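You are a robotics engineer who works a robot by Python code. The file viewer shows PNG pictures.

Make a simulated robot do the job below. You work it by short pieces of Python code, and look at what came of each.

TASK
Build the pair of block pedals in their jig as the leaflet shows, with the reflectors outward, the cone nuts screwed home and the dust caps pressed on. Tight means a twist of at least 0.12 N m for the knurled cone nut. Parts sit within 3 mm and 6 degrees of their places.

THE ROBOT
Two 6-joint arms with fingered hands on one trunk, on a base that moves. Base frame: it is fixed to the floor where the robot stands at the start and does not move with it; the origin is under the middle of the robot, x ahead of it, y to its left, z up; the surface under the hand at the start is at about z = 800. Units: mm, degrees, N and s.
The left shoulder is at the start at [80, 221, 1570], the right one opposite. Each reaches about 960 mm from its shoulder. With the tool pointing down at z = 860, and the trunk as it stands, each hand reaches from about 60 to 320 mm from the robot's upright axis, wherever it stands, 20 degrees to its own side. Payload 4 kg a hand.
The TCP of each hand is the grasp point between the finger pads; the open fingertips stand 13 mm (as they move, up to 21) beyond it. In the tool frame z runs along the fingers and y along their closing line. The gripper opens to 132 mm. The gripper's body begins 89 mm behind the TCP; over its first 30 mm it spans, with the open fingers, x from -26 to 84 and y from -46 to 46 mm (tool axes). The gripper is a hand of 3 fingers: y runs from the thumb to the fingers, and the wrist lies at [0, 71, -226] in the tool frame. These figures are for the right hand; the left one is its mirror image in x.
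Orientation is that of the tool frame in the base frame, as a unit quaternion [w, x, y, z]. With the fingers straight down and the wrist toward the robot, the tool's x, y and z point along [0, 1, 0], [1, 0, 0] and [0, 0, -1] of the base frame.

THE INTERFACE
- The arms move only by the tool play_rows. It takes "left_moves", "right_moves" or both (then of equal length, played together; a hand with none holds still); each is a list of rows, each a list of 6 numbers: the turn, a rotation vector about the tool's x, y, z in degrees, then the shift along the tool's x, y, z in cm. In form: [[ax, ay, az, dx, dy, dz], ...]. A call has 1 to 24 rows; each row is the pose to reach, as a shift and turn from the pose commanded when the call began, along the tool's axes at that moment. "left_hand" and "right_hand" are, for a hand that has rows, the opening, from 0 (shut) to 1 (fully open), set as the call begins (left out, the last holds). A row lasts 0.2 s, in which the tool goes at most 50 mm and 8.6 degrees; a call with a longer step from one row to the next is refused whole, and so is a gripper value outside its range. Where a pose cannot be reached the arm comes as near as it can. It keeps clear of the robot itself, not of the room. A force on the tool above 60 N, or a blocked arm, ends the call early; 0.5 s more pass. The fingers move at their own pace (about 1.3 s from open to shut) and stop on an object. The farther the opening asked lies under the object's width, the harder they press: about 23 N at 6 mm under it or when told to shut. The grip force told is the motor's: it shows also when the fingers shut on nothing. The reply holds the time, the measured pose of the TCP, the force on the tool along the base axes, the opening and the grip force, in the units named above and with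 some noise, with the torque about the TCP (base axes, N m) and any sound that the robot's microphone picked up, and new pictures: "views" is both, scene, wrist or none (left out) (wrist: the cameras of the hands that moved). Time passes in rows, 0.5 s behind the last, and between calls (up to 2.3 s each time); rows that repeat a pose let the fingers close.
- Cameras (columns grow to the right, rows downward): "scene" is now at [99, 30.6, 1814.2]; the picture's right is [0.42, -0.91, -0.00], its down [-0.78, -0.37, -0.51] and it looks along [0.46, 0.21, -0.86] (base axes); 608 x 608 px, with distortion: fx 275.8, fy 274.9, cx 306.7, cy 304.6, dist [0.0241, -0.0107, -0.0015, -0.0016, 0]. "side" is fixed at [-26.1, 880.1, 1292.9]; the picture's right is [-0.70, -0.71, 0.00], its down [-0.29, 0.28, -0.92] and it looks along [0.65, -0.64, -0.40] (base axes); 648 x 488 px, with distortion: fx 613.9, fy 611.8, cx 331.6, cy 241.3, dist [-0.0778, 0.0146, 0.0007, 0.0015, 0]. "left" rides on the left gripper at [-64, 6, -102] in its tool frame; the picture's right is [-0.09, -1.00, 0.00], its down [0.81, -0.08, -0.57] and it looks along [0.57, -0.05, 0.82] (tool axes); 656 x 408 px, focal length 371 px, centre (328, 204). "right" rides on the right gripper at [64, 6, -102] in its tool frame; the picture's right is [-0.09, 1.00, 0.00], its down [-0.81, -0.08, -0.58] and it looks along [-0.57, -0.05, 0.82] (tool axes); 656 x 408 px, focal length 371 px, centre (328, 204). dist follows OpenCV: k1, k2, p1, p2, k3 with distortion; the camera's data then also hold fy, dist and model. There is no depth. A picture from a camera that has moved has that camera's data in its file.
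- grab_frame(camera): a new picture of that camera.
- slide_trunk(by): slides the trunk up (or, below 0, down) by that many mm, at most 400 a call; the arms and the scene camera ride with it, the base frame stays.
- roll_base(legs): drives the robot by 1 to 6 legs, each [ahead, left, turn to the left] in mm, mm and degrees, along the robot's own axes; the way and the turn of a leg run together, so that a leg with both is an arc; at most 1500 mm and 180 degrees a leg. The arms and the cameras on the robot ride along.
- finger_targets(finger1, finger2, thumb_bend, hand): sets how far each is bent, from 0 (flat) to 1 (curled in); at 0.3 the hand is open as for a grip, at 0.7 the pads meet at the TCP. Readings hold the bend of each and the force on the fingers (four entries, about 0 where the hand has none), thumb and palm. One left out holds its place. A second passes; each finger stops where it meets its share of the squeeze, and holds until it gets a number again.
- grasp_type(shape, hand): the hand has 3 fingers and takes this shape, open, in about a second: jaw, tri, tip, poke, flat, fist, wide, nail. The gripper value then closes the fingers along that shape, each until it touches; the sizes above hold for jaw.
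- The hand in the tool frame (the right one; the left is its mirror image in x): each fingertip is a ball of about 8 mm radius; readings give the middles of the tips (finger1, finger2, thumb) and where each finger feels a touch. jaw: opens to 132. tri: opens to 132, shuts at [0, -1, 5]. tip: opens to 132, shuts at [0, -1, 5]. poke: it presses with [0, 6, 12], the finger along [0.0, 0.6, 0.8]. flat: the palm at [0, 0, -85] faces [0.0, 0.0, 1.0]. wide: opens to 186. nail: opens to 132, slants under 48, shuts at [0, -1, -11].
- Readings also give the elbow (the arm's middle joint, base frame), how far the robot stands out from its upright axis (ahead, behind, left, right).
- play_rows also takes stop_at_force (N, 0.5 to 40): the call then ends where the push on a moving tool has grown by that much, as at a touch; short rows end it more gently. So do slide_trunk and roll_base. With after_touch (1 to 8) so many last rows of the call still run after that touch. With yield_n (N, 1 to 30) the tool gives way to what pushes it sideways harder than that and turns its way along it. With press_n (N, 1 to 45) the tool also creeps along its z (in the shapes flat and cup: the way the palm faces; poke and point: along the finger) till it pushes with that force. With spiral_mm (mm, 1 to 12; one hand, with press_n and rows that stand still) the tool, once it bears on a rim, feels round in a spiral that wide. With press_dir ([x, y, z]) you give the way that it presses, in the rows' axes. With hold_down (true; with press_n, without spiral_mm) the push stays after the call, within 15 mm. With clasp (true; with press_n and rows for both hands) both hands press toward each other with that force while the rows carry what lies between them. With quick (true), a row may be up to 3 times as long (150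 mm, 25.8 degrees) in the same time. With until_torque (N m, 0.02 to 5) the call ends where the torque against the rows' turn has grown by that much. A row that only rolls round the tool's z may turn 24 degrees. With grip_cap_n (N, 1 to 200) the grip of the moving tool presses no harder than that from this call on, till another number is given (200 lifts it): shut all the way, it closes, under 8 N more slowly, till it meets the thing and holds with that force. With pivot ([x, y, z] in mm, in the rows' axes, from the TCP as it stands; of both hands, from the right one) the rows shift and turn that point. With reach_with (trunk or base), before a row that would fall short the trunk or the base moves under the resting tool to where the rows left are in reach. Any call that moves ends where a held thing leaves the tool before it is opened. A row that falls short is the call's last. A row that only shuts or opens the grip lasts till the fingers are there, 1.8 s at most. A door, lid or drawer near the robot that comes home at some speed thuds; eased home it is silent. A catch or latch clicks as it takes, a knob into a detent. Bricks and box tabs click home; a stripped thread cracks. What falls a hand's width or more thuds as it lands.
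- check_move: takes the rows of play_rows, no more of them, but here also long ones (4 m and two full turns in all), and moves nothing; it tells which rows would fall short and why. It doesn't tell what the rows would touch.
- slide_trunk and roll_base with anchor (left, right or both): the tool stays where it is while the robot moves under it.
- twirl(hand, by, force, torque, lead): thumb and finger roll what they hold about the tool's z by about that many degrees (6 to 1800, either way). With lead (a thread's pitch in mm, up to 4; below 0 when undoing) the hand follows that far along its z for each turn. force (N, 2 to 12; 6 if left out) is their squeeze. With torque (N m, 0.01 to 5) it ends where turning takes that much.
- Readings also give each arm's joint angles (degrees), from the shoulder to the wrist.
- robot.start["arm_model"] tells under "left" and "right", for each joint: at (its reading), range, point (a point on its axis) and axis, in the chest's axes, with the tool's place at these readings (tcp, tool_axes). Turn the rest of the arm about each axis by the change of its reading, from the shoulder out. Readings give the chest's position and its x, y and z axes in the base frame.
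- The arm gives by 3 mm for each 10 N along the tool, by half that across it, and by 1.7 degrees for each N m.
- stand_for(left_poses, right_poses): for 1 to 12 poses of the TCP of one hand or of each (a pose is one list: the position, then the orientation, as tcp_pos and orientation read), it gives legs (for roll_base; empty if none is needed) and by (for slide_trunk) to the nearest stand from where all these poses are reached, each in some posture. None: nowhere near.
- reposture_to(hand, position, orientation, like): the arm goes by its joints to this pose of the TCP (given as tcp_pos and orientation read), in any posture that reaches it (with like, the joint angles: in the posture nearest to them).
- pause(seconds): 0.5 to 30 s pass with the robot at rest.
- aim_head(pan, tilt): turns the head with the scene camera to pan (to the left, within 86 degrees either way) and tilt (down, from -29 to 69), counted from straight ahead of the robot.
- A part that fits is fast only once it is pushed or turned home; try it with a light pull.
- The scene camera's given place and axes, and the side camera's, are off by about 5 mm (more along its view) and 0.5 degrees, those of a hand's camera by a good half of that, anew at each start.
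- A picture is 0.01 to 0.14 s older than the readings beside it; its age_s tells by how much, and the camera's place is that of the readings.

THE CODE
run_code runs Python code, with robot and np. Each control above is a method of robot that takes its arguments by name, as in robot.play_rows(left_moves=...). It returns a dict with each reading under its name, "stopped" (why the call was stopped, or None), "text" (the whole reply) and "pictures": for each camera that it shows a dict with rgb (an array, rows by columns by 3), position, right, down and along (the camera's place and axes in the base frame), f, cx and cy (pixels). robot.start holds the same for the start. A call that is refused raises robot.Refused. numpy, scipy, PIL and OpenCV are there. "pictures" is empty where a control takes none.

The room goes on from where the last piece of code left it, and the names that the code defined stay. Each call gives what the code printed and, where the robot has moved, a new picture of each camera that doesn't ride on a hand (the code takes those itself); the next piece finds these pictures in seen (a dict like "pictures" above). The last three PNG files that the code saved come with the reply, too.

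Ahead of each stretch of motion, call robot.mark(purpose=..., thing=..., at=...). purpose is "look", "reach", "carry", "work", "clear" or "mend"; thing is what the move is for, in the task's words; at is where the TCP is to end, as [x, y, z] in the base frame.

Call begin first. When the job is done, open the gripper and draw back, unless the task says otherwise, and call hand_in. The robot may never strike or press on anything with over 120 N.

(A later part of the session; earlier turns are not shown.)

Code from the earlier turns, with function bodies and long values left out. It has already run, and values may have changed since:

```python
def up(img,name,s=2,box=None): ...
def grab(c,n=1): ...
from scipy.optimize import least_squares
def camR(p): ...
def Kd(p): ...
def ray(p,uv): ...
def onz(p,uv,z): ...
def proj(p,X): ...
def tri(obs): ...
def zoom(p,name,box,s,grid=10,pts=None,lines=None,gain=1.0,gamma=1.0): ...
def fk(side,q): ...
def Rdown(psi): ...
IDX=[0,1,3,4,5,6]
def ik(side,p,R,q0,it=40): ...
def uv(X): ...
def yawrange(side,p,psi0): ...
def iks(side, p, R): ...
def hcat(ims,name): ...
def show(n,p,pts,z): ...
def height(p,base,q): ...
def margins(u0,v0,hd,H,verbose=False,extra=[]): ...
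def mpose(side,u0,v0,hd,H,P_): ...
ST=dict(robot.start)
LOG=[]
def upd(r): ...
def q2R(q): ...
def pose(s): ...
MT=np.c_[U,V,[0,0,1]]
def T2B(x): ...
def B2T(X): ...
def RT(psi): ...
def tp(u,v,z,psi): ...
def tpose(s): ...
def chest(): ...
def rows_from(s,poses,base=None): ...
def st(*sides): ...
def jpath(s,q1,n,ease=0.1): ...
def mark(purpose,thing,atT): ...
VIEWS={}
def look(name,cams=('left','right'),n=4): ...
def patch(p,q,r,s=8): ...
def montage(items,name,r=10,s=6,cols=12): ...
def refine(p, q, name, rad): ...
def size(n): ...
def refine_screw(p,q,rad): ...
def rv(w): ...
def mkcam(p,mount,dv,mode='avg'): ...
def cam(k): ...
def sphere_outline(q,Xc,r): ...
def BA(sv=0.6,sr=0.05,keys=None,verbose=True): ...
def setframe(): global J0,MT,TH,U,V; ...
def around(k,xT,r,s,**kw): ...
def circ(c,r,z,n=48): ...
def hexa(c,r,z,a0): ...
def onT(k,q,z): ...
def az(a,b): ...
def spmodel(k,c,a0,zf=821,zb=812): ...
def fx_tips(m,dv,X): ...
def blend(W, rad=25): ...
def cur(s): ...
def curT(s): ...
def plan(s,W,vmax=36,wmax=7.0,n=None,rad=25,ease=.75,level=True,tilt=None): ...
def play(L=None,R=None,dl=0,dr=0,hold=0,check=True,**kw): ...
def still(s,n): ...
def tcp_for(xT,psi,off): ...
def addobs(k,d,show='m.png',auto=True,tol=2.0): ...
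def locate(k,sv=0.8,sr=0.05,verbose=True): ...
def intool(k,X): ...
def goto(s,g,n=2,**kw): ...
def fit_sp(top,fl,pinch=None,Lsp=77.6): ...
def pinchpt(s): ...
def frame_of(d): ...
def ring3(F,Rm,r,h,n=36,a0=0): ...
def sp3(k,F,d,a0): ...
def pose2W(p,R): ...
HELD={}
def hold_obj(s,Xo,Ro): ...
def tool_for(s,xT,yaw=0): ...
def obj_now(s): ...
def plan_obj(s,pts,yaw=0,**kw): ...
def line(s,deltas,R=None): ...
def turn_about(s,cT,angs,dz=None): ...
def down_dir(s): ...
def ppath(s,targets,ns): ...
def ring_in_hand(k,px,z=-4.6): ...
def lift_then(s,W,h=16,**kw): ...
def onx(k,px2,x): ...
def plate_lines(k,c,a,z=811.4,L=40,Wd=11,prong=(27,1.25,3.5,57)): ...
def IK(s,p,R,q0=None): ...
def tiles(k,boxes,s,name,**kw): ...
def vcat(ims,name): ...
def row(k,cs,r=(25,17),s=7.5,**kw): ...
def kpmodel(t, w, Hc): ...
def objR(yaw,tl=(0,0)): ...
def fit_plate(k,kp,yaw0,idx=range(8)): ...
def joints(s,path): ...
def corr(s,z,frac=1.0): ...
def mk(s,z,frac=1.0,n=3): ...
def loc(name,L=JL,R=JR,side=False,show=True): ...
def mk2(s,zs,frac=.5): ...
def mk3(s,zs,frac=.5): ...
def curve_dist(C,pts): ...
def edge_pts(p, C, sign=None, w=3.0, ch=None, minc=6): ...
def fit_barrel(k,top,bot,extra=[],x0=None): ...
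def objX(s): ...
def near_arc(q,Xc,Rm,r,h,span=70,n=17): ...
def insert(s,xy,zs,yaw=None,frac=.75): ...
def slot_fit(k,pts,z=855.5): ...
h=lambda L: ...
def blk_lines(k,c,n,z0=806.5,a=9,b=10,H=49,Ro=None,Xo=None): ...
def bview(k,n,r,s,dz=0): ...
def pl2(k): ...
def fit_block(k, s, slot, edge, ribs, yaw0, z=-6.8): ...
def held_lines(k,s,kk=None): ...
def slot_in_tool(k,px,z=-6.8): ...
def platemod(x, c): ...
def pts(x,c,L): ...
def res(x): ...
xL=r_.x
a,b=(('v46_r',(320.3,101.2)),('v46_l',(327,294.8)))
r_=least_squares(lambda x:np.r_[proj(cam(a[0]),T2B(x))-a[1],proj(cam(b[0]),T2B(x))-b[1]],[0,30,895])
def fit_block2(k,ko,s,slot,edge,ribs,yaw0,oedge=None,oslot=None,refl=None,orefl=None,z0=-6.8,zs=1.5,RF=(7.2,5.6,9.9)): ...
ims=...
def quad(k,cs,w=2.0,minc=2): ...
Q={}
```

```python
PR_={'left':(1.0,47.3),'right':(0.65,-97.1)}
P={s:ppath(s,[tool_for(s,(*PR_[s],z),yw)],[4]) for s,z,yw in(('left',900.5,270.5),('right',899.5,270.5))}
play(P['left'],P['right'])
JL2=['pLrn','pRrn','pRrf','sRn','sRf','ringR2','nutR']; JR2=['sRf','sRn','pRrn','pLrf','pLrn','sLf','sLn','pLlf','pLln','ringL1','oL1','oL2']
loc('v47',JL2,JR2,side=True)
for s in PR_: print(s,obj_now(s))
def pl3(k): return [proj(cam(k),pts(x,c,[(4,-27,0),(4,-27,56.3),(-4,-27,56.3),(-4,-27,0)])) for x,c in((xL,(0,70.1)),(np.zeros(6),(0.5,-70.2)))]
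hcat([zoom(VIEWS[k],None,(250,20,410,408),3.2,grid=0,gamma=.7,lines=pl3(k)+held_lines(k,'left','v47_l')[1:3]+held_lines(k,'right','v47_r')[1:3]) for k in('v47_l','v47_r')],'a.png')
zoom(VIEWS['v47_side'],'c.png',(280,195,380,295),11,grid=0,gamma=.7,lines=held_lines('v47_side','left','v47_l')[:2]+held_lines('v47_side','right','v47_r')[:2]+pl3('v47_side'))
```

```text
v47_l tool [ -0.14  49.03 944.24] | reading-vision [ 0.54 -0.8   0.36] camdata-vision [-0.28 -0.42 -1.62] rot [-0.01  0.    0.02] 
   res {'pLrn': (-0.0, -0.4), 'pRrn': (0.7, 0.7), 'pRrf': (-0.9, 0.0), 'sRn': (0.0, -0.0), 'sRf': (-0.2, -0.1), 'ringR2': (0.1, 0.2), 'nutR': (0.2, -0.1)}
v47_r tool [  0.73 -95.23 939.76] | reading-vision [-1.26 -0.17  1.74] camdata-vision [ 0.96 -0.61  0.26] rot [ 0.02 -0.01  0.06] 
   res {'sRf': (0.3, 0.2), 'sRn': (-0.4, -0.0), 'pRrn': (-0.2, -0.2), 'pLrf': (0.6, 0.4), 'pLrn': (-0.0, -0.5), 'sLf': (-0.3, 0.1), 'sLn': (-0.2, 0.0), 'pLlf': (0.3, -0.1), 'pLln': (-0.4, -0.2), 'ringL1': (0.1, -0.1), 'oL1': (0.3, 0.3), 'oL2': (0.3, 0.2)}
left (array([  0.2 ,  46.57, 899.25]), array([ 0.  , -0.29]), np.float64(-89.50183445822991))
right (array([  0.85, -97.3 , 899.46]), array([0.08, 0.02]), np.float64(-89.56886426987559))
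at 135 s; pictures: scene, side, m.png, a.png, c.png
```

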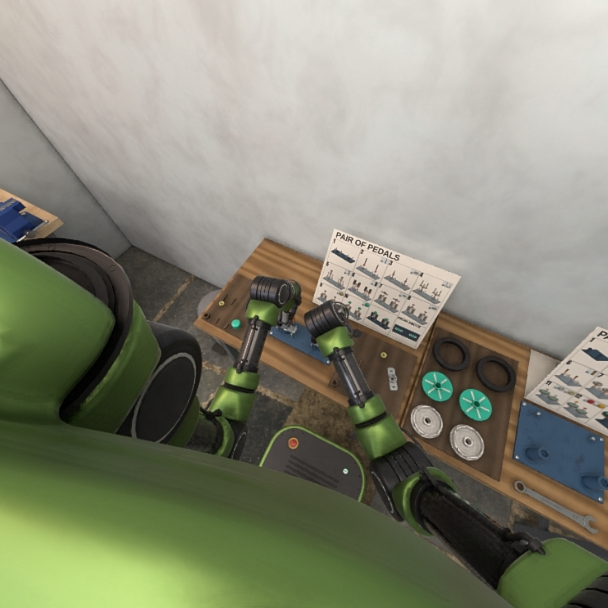

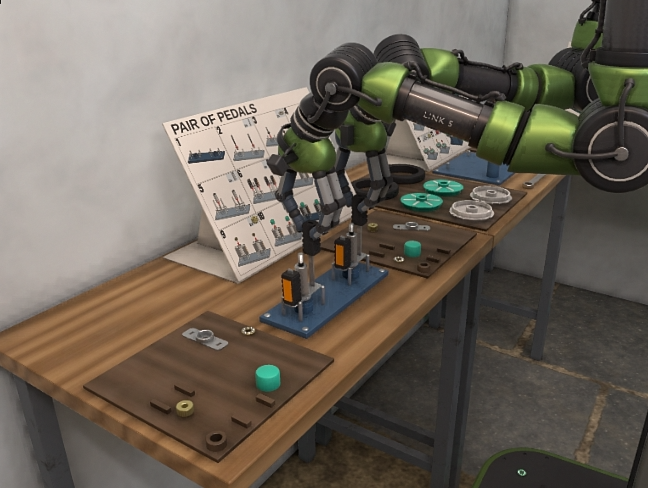

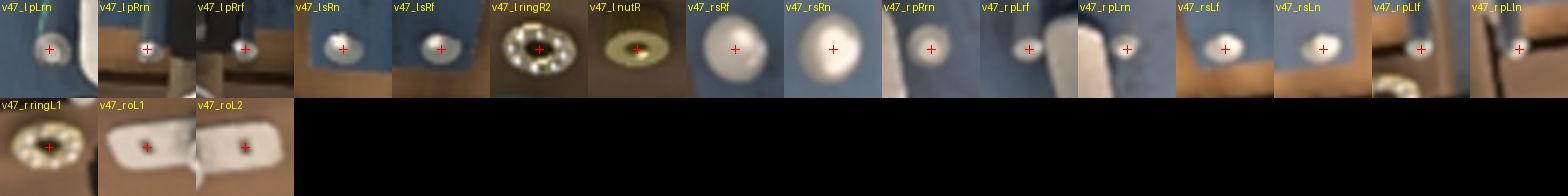

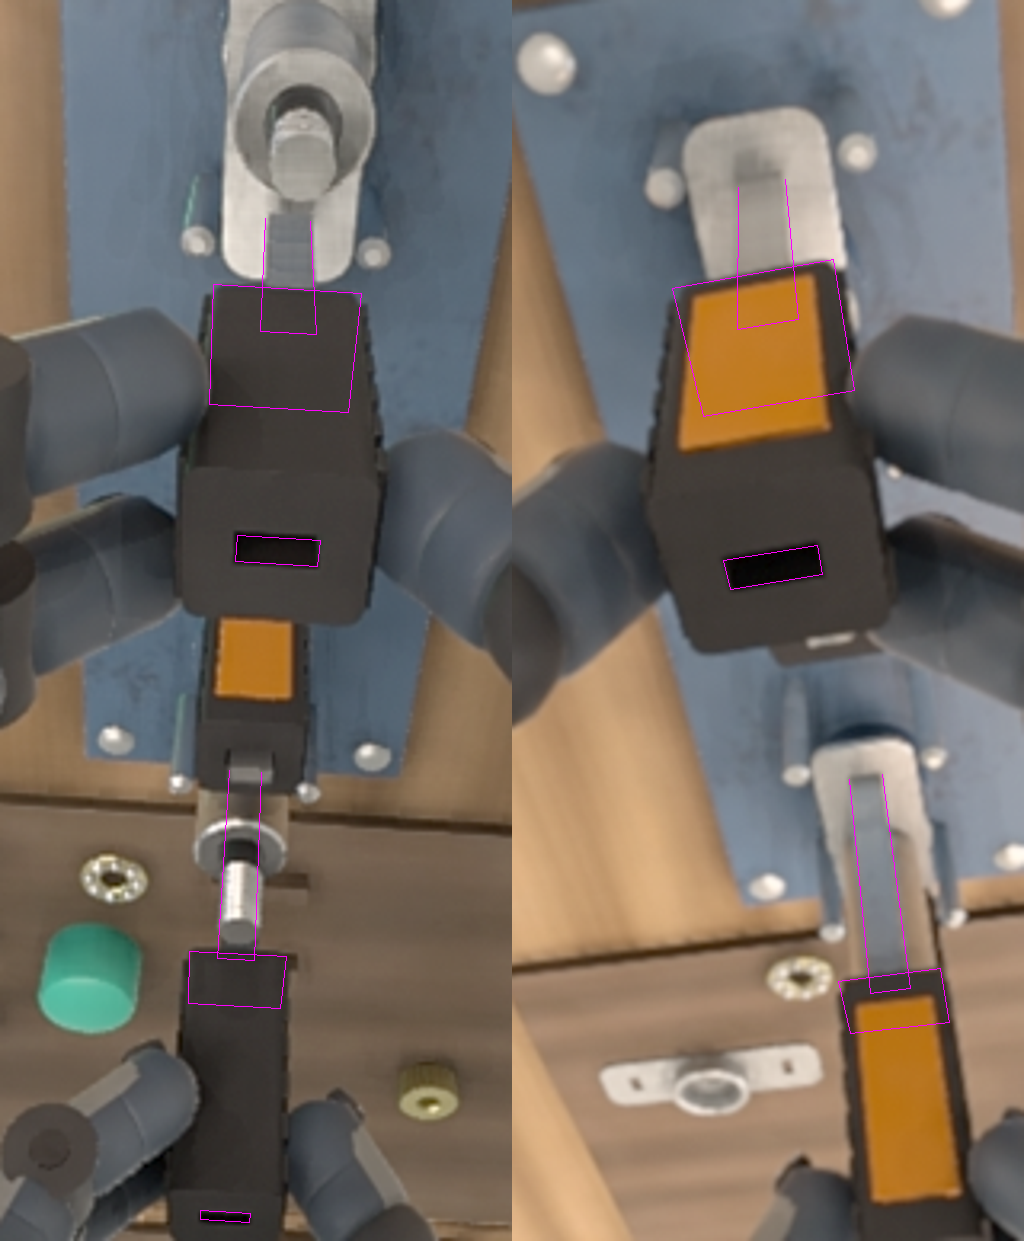

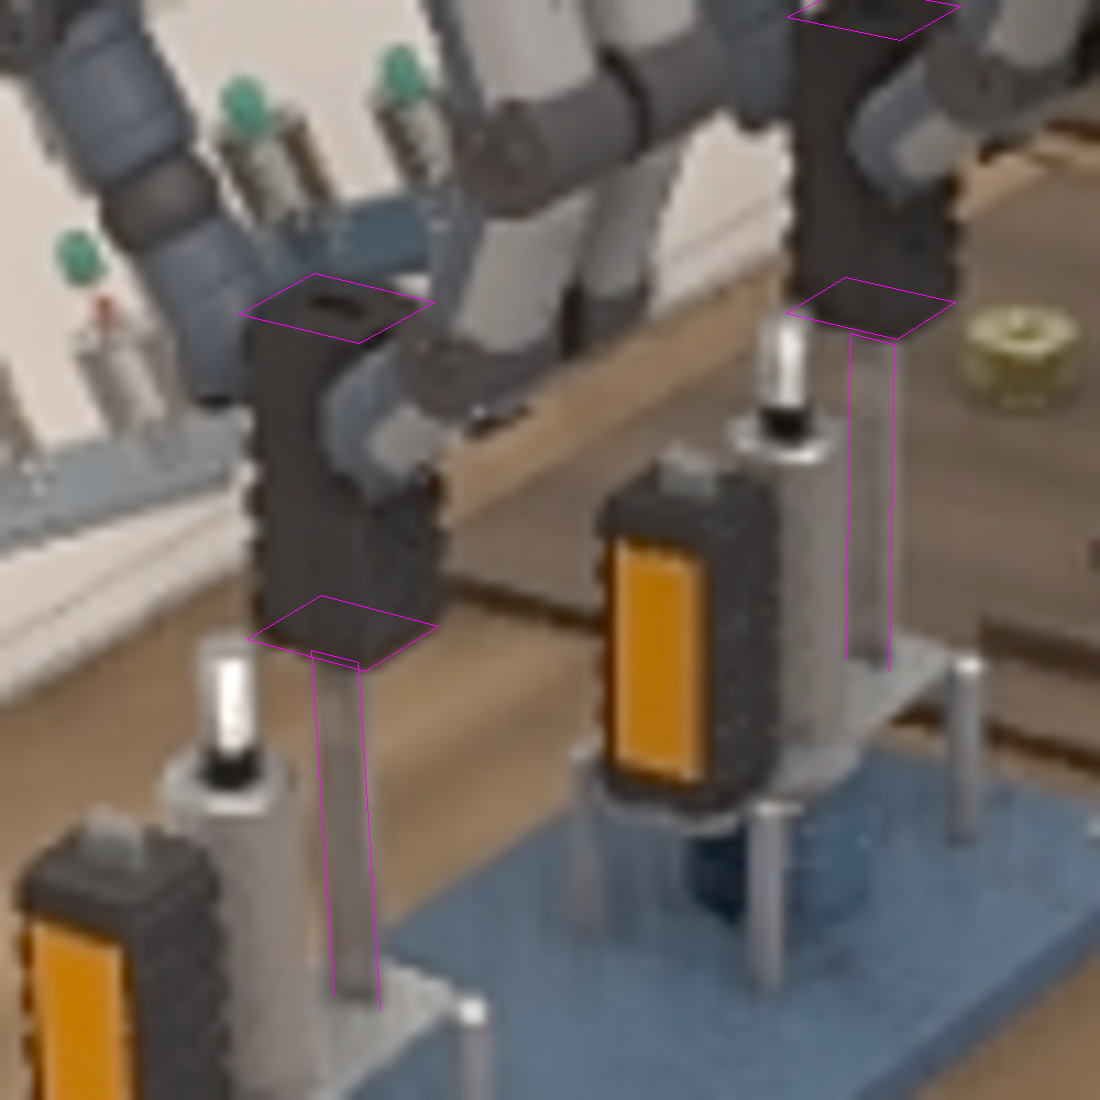

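```python
zs=[898.3,897,895.5,894,892.5,890.5,888,884]
P={s:insert(s,PR_[s],zs,270.5,.7) for s in PR_}
play(P['left'],P['right'],stop_at_force=2.5)
st()
loc('v48',JL2,JR2,side=True,show=False)
for s in PR_: print(s,obj_now(s))
hcat([zoom(VIEWS[k],None,(250,20,410,408),3.2,grid=0,gamma=.7,lines=pl3(k)+held_lines(k,'left','v48_l')[1:3]+held_lines(k,'right','v48_r')[1:3]) for k in('v48_l','v48_r')],'a.png')
zoom(VIEWS['v48_side'],'c.png',(280,205,380,315),10,grid=0,gamma=.7,lines=pl3('v48_side'))
```

```text
left T [  1.18  48.97 929.8 ] psi 177.7 tilt [-1.54 -1.19] F [ 0.23 -0.36 -0.6 ] Tq [-0.01  0.02 -0.02] gap 19.0 gf 7.4 
   tips [[-12.1, 17.5, 4.4], [12.3, 17.1, 5.0], [0.3, -16.1, 3.9]] ff [2.9, 3.3, 0.0, 0.1, 6.1, 0.1] q [ 10. -10. 113.  11. -66. 164.]
right T [  2.22 -94.98 925.6 ] psi 175.6 tilt [-0.41  1.7 ] F [-0.39 -0.84 -0.6 ] Tq [ 0.    0.   -0.02] gap 17.1 gf 7.6 
   tips [[11.3, 16.7, 5.5], [-12.1, 15.1, 4.4], [-0.7, -17.1, 4.0]] ff [4.4, 2.9, 0.0, 0.0, 7.6, 0.0] q [ -49.   11.   88.  -32.  -76. -122.]
t 137.4 stopped None
v48_l tool [  1.86  49.59 929.08] | reading-vision [-0.68 -0.62  0.72] camdata-vision [-0.73 -0.43 -0.7 ] rot [-0.    0.    0.03] 
   res {'pLrn': (0.0, -0.3), 'pRrn': (0.8, 0.9), 'pRrf': (-1.3, -0.4), 'sRn': (-0.0, 0.0), 'sRf': (-0.2, 0.1), 'ringR2': (0.2, 0.1), 'nutR': (0.3, -0.2)}
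v48_r tool [  1.24 -95.62 924.63] | reading-vision [0.98 0.64 0.97] camdata-vision [1.1  0.45 1.82] rot [-0.04 -0.   -0.03] 
   res {'sRf': (0.2, -0.2), 'sRn': (0.1, -0.5), 'pRrn': (0.0, 0.9), 'pLrf': (0.9, 0.2), 'pLrn': (-0.5, -0.1), 'sLf': (-0.5, -0.9), 'sLn': (-0.4, 0.1), 'pLlf': (1.0, 0.9), 'pLln': (-0.6, -0.3), 'ringL1': (0.0, -0.2), 'oL1': (0.0, 0.1), 'oL2': (0.0, -0.0)}
left (array([  2.16,  47.1 , 884.09]), array([ 0.05, -0.24]), np.float64(-89.50717316552003))
right (array([  1.46, -97.67, 884.33]), array([-0.05, -0.01]), np.float64(-89.5457753451167))
at 137 s; pictures: scene, side, a.png, c.png
```

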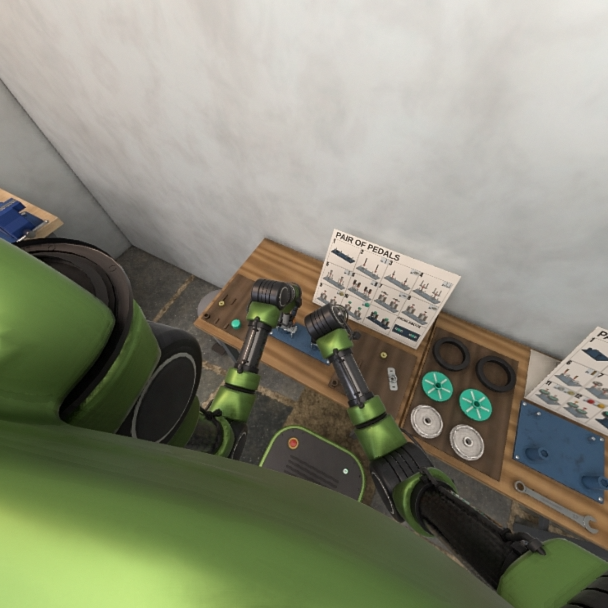

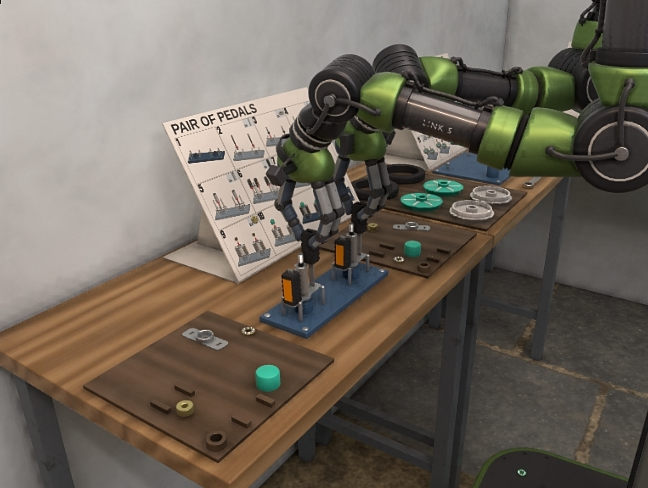

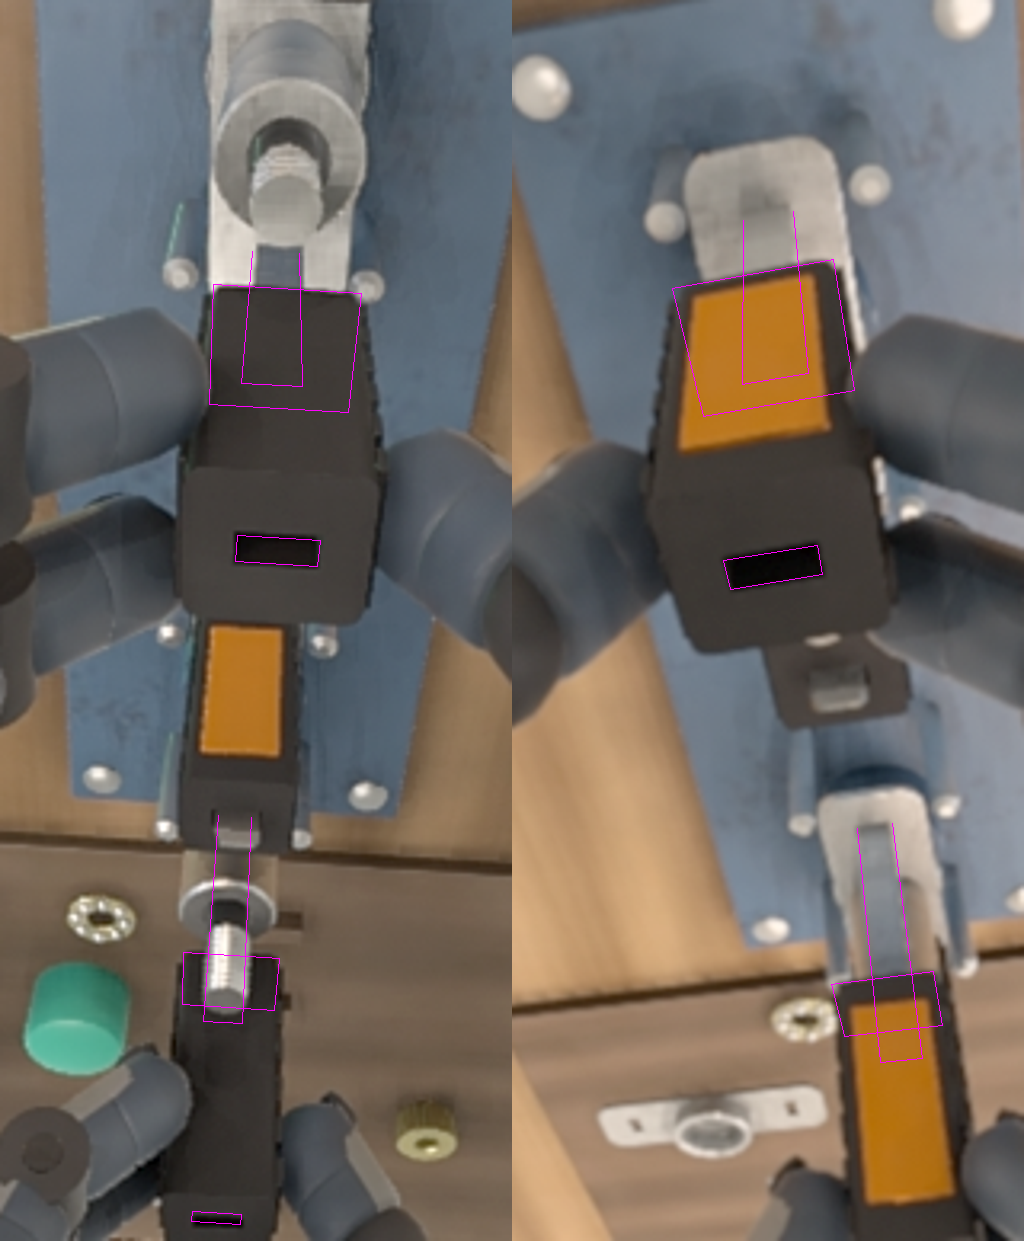

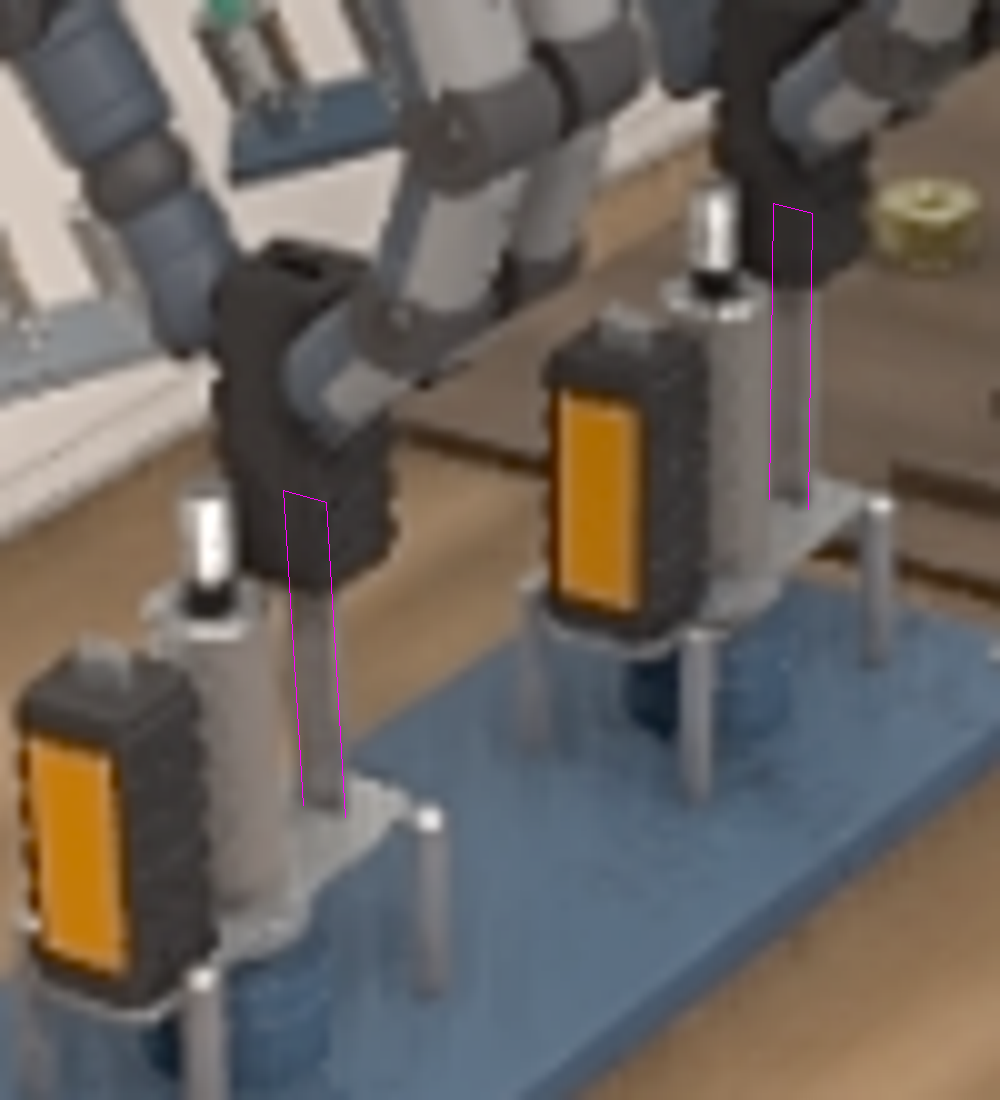

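```python
zs=[879,874,869,864,859,854,849,845,841.5,839]
oL=obj_now('left')[0]; oR=obj_now('right')[0]
PL=[tool_for('left',(*(oL[:2]+(np.array([0.7,43.3])-oL[:2])*min(1,(i+1)/5)),z),270.2) for i,z in enumerate(zs)]
PR=insert('right',(0.4,-97.2),zs,270.2,.6)
play(PL,PR,stop_at_force=3)
st()
loc('v49',['pRrn','sRn','sRf','ringR2','nutR','pRln','pRlf'],['sRf','sRn','pLrf','pLrn','sLf','sLn','ringL1','oL1','oL2'],side=True,show=True)
for s in PR_: print(s,obj_now(s))
hcat([zoom(VIEWS[k],None,(230,0,430,408),3,grid=0,gamma=.7,lines=pl2(k)) for k in('v49_l','v49_r')],'a.png')
zoom(VIEWS['v49_side'],'c.png',(270,210,390,330),9,grid=0,gamma=.7)
```

```text
left T [ -1.45  44.43 884.4 ] psi 177.3 tilt [-1.81 -1.97] F [ 0.74 -0.37  0.4 ] Tq [ 0.01 -0.06  0.  ] gap 17.9 gf 7.5 
   tips [[-12.1, 17.5, 4.4], [12.3, 17.1, 5.0], [-0.5, -18.8, 3.6]] ff [2.4, 3.2, 0.0, 0.0, 6.4, 0.1] q [ 10. -11. 106.  13. -59. 162.]
right T [  0.42 -94.79 881.4 ] psi 175.6 tilt [-0.47  1.79] F [-0.49  0.11  0.4 ] Tq [ 0.01 -0.02  0.02] gap 17.1 gf 7.3 
   tips [[11.3, 16.7, 5.5], [-12.1, 15.1, 4.4], [-0.7, -17.1, 4.0]] ff [4.4, 3.0, 0.0, 0.0, 7.4, 0.1] q [ -49.   11.   81.  -33.  -70. -118.]
t 140.2 stopped None
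v49_l tool [ -1.52  44.28 883.69] | reading-vision [0.07 0.15 0.71] camdata-vision [-0.78  0.44  1.91] rot [ 0.03  0.01 -0.01] 
   res {'pRrn': (0.9, 0.6), 'sRn': (-0.1, -0.2), 'sRf': (0.1, -0.1), 'ringR2': (-0.5, -3.4), 'pRln': (0.9, 0.7), 'pRlf': (-2.1, -0.2)}
v49_r tool [  0.51 -95.38 879.54] | reading-vision [-0.09  0.59  1.86] camdata-vision [ 0.79 -0.28  0.19] rot [ 0.01 -0.   -0.01] 
   res {'sRf': (0.4, -0.1), 'sRn': (-0.1, -0.1), 'pLrf': (1.1, 0.1), 'pLrn': (-0.9, 0.1), 'sLf': (-0.6, -0.4), 'sLn': (-0.5, -0.3), 'ringL1': (4.7, 2.2)}
left (array([ -1.39,  41.25, 838.74]), array([0.24, 0.43]), np.float64(-89.93982449737094))
right (array([  0.68, -97.47, 839.23]), array([0.03, 0.04]), np.float64(-89.52473139434065))
at 140 s; pictures: scene, side, m.png, a.png, c.png
```

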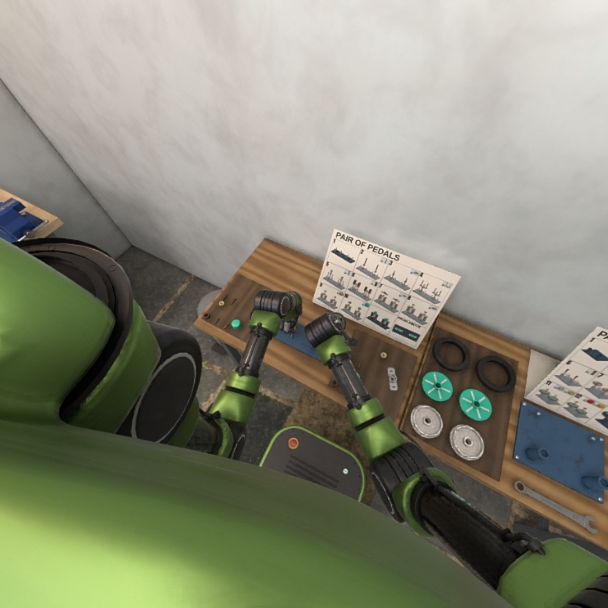

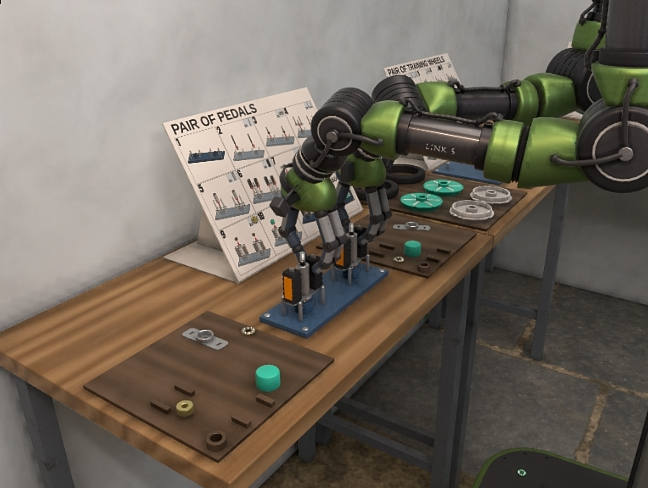

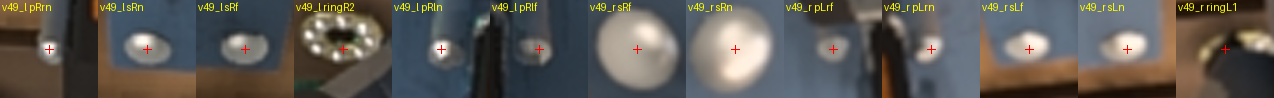

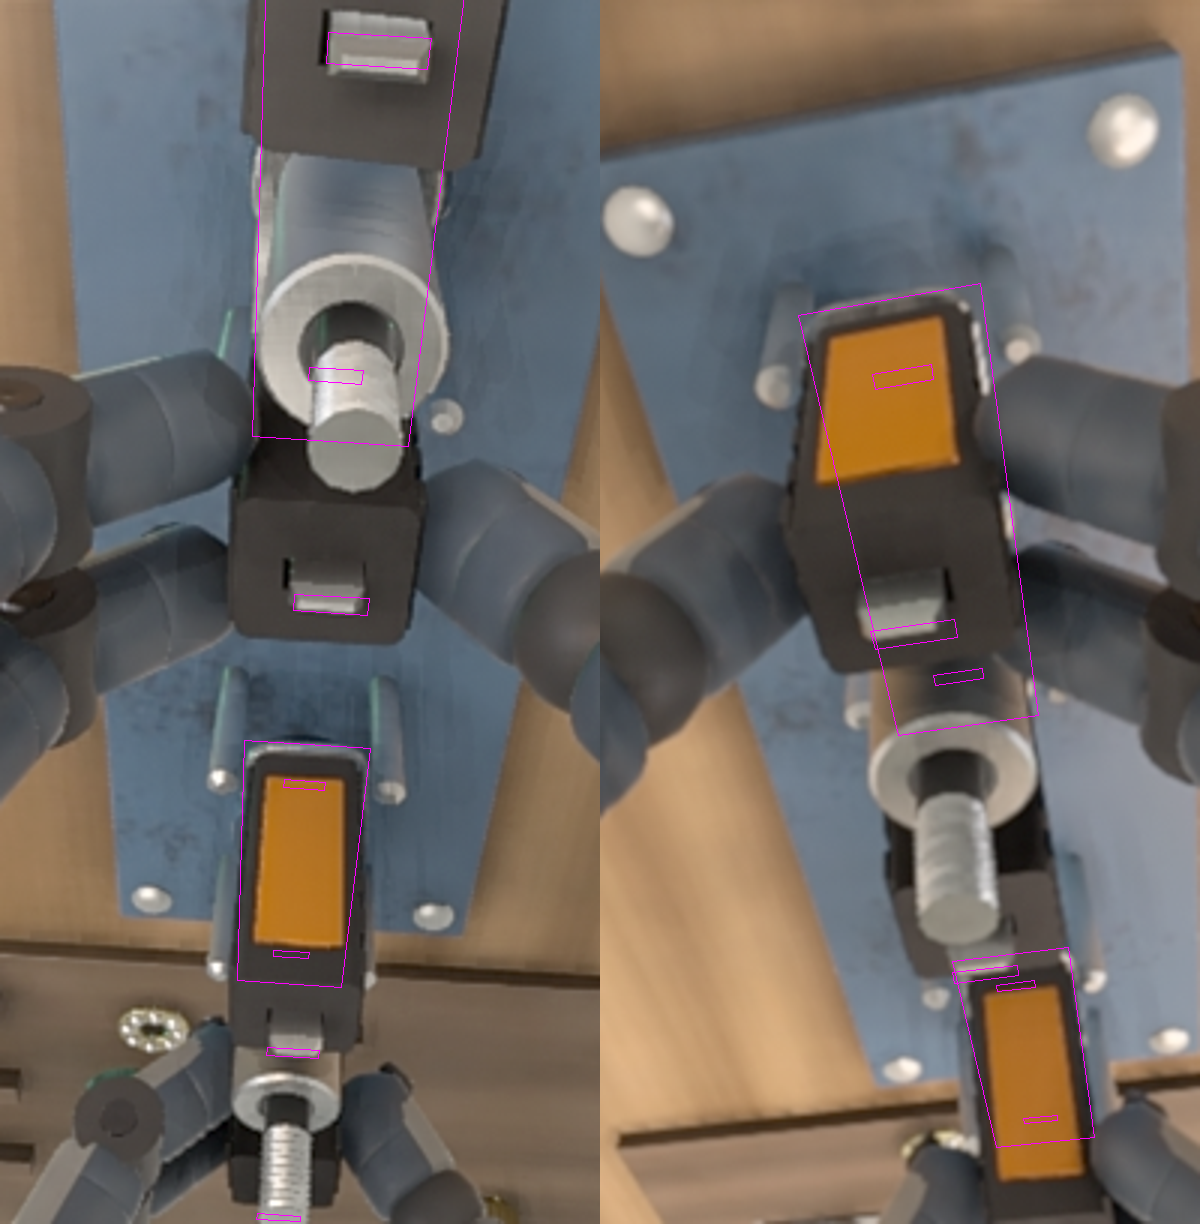

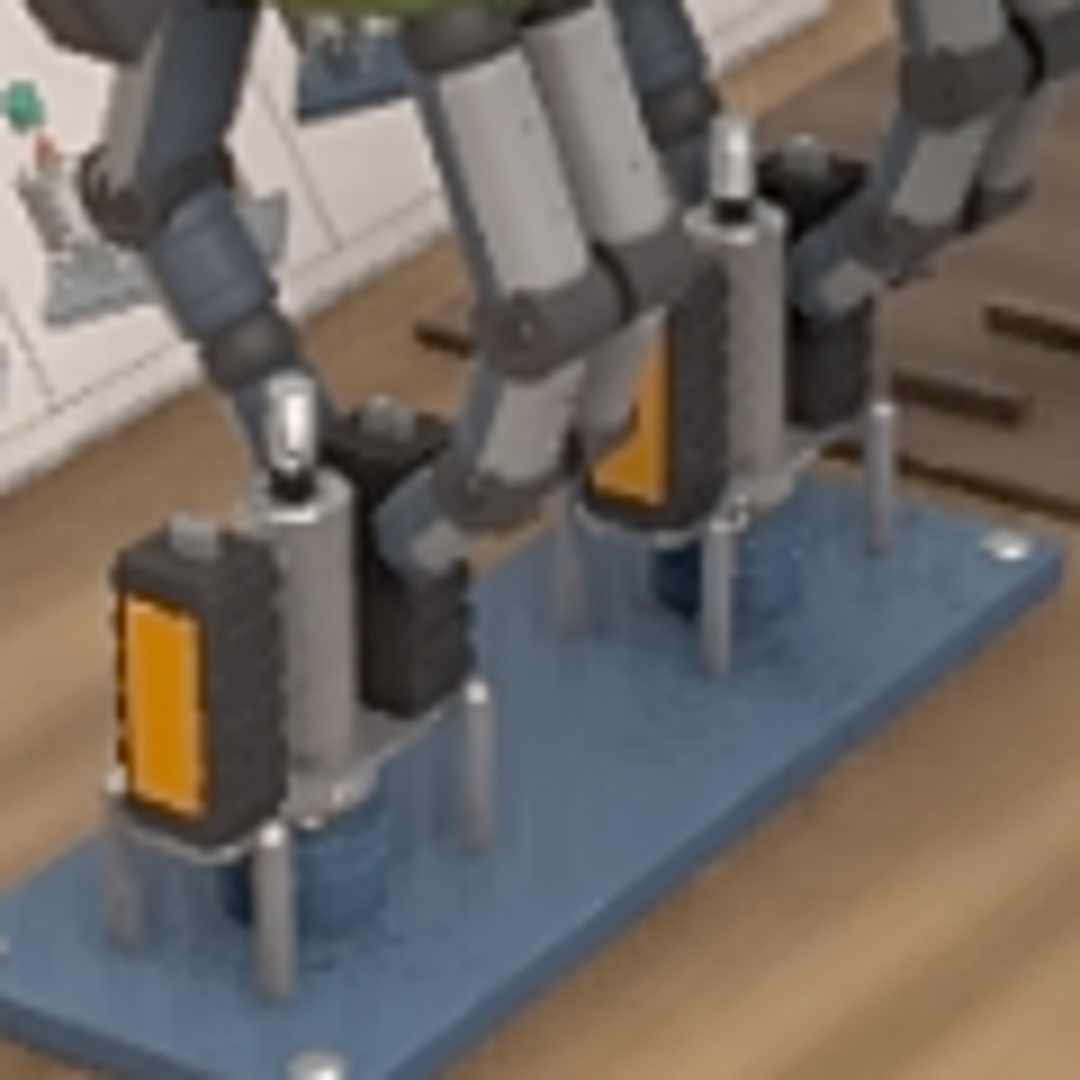

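```python
last=None
for r in LOG:
    if 'left_fingertips' not in r: continue
    out=[]
    for s in('left','right'):
        out.append((np.round(B2T(np.array(r[s+'_tcp_pos'])),0).tolist(),r[s+'_finger_gap'],r[s+'_grasp_force'],np.round(r[s+'_fingertips'],0).astype(int).tolist()))
    if 55<r['time_s']<100: print(r['time_s'],*out[0],'|',*out[1])
zoom(VIEWS['v37_l'],'a.png',(435,5,656,155),6,grid=10)
zoom(VIEWS['v43_side'],'b.png',(170,315,290,365),10,grid=0)
```

```text
56.4 [-1.0, 68.0, 909.0] 9.0 5.1 [[-12, 12, -10], [12, 11, -12], [-1, -14, -13]] | [1.0, -70.0, 909.0] 8.6 5.0 [[12, 11, -11], [-12, 10, -12], [-1, -11, -13]]
58.2 [0.0, 73.0, 897.0] 8.6 3.6 [[-12, 11, -11], [12, 11, -12], [-1, -14, -13]] | [-2.0, -71.0, 898.0] 8.6 5.1 [[12, 11, -11], [-12, 10, -12], [-1, -11, -13]]
60.4 [0.0, 70.0, 844.0] 7.7 4.6 [[-12, 11, -11], [12, 12, -10], [0, -12, -13]] | [-2.0, -70.0, 836.0] 7.6 4.0 [[12, 10, -12], [-12, 10, -12], [0, -13, -12]]
65.7 [74.0, 306.0, 893.0] 30.9 0.0 [[-12, 24, -10], [12, 24, -10], [0, -24, -12]] | [63.0, -212.0, 893.0] 31.5 0.1 [[12, 24, -12], [-11, 24, -11], [0, -25, -12]]
66.6 [74.0, 306.0, 893.0] 130.2 0.1 [[-12, 73, 4], [12, 74, 6], [-1, -72, 5]] | [63.0, -212.0, 893.0] 31.5 0.0 [[12, 24, -12], [-11, 24, -11], [0, -25, -12]]
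67.5 [74.0, 306.0, 893.0] 131.6 0.0 [[-12, 73, 4], [12, 74, 6], [0, -75, 4]] | [63.0, -212.0, 893.0] 131.2 0.0 [[13, 74, 5], [-12, 74, 5], [0, -74, 5]]
70.3 [77.0, 305.0, 824.0] 43.0 0.0 [[-12, 30, 5], [12, 30, 5], [0, -31, 5]] | [62.0, -212.0, 822.0] 46.6 0.1 [[12, 32, 5], [-12, 32, 5], [-1, -32, 4]]
71.5 [77.0, 304.0, 821.0] 43.0 0.1 [[-12, 30, 5], [12, 30, 5], [0, -31, 5]] | [64.0, -213.0, 821.0] 46.6 0.1 [[12, 32, 5], [-12, 32, 5], [-1, -32, 4]]
75.0 [75.0, 303.0, 822.0] 17.4 4.4 [[-12, 14, 4], [12, 15, 4], [0, -13, 3]] | [63.0, -213.0, 822.0] 14.3 9.4 [[12, 14, 4], [-12, 13, 4], [0, -12, 2]]
76.0 [75.0, 304.0, 830.0] 14.5 8.7 [[-12, 14, 4], [11, 14, 5], [0, -12, 1]] | [62.0, -213.0, 834.0] 13.8 9.1 [[12, 14, 4], [-12, 13, 4], [0, -11, 3]]
77.4 [74.0, 302.0, 887.0] 14.4 9.3 [[-12, 14, 4], [11, 14, 5], [0, -12, 1]] | [63.0, -212.0, 853.0] 13.8 9.4 [[12, 14, 4], [-12, 13, 4], [0, -11, 3]]
81.9 [3.0, 70.0, 931.0] 14.4 9.2 [[-12, 14, 4], [11, 14, 5], [0, -12, 1]] | [1.0, -70.0, 933.0] 13.8 9.2 [[12, 14, 4], [-12, 13, 4], [0, -11, 3]]
82.8 [1.0, 70.0, 922.0] 14.4 8.5 [[-12, 14, 4], [11, 14, 5], [0, -12, 1]] | [1.0, -69.0, 926.0] 13.8 9.1 [[12, 14, 4], [-12, 13, 4], [0, -11, 3]]
84.7 [1.0, 70.0, 912.0] 14.4 9.3 [[-12, 14, 4], [11, 14, 5], [0, -12, 1]] | [-1.0, -71.0, 913.0] 13.8 9.3 [[12, 14, 4], [-12, 13, 4], [0, -11, 3]]
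88.1 [-0.0, 71.0, 853.0] 14.4 8.9 [[-12, 14, 4], [11, 14, 5], [0, -12, 1]] | [2.0, -69.0, 855.0] 13.8 8.8 [[12, 14, 4], [-12, 13, 4], [0, -11, 3]]
89.7 [1.0, 69.0, 850.0] 14.4 9.0 [[-12, 14, 5], [11, 14, 5], [0, -12, 1]] | [1.0, -70.0, 852.0] 13.8 8.9 [[12, 14, 4], [-12, 13, 4], [0, -11, 3]]
94.3 [-10.0, 285.0, 849.0] 39.4 0.2 [[-12, 27, 5], [13, 27, 5], [1, -29, 4]] | [10.0, -260.0, 848.0] 38.5 0.1 [[12, 28, 5], [-12, 27, 5], [0, -29, 4]]
96.1 [-10.0, 285.0, 849.0] 10.5 5.3 [[-12, 14, 5], [12, 12, 5], [0, -12, 5]] | [11.0, -258.0, 847.0] 9.8 8.2 [[12, 14, 5], [-12, 13, 4], [0, -11, 4]]
99.6 [1.0, 70.0, 953.0] 9.9 8.3 [[-12, 12, 6], [12, 12, 5], [0, -12, 3]] | [1.0, -70.0, 954.0] 7.4 8.1 [[12, 14, 5], [-12, 13, 4], [0, -11, 4]]
at 140 s; pictures: a.png, b.png
```

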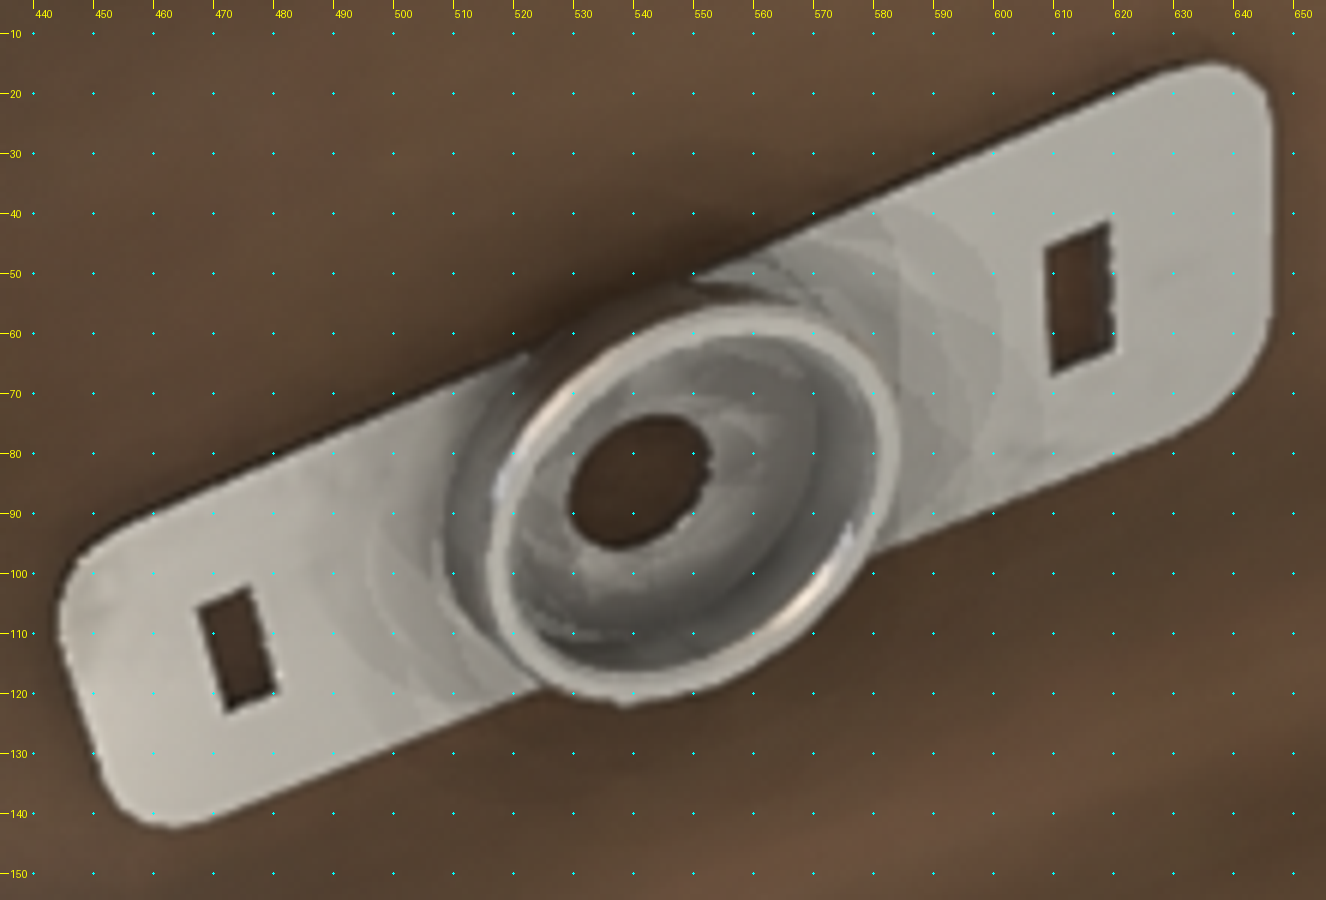

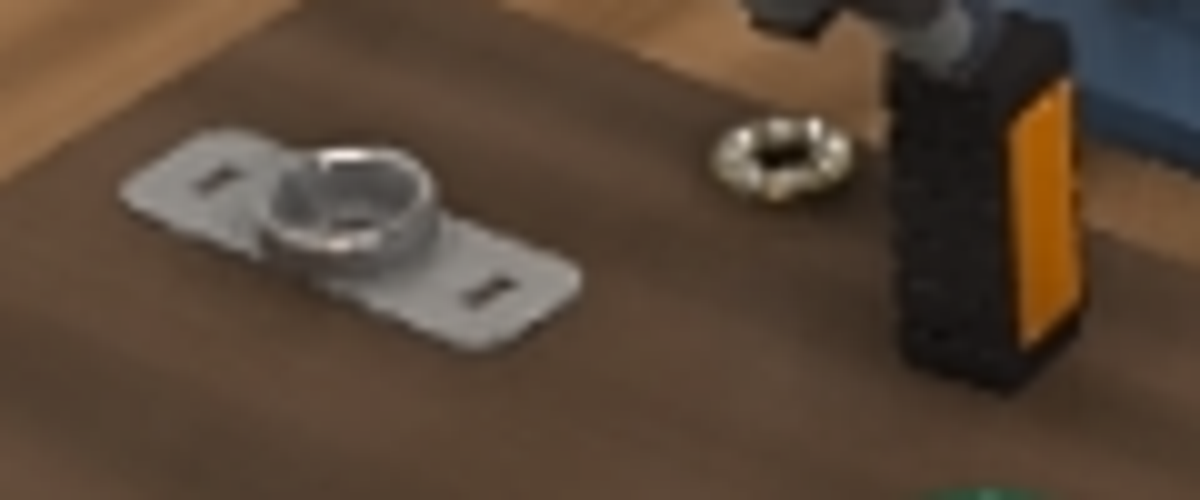

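```python
OP={'left':((73.05,214.6),0.3),'right':((13.8,-332.9),28)}
for s,psi in(('left',90.3),('right',118)):
    for z in(803,830,880):
        g=tcp_for((*OP[s][0],z),psi,(0,1,0)); q,ok=IK(s,T2B(g[:3]),RT(psi),None); print(s,z,np.round(q[IDX]),ok)
    g=tcp_for((*OP[s][0],802),psi,(0,1,0)); c=curT(s)
    P=plan(s,[(c[0],c[1],940,c[3]),(g[0],g[1],880,psi),g],n=20)
    print(robot.check_move(**{s+'_moves':rows_from(s,P,cur(s))})['text'])
print(ST['text'][-900:])
```

```text
left 803 [ 31.  32.  35.  32. -92.  50.] True
left 830 [ 31.  29.  46.  33. -98.  54.] True
left 880 [  31.   26.   60.   34. -107.   60.] True
every row is in reach
left fingertips at the last pose, as now bent (base frame): [[655.0, 507.0, 799.0], [632.0, 502.0, 799.0], [651.0, 470.0, 800.0]]
right 803 [-26.   1.  80. -40. -84. -83.] True
right 830 [-26.  -0.  86. -40. -88. -87.] True
right 880 [-26.  -1.  95. -40. -94. -92.] True
every row is in reach
right fingertips at the last pose, as now bent (base frame): [[685.0, -56.0, 798.0], [704.0, -41.0, 798.0], [716.0, -74.0, 799.0]]
0.656, -0.015]
right_wrist_force: [-0.5, 0.0, 0.4]
right_wrist_torque: [0.01, -0.02, 0.02]
right_finger_gap: 17.1
right_grasp_force: 7.3
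right_shape: tip
right_bend: [0.65, 0.66, 0.65]
right_finger forces: [4.4, 3.0, 0.0, 0.0, 7.4, 0.1]
right_fingertips: [[11.3, 16.7, 5.5], [-12.1, 15.1, 4.4], [-0.7, -17.1, 4.0]]
right_touch: [[10.5, 10.1, 4.4], [-5.8, 12.2, 5.9], [1.2, -11.1, 4.4]]
right_joint angles: [-49.2, 11.2, 0.0, 80.9, -33.4, -70.1, -117.5]
right_elbow: [427.2, -155.2, 1133.3]
left joints allow a turn about the tool's z of: [100.0, 0.0]
right joints allow a turn about the tool's z of: [90.0, -40.0]
trunk travel left (down, up): [-746.0, 94.0]
robot x, y, heading: [246.4, -63.3, 15.4]
stands out: [516.0, 290.0, 355.0, 321.0]
chest position: [244.7, -63.9, 1492.4]
chest axes: [[0.9646, 0.2637, -0.0016], [-0.2637, 0.9646, -0.0009], [0.0014, 0.0013, 1.0]]
head pan, tilt: [25.1, 59.5]
at 140 s; pictures: scene, side
```

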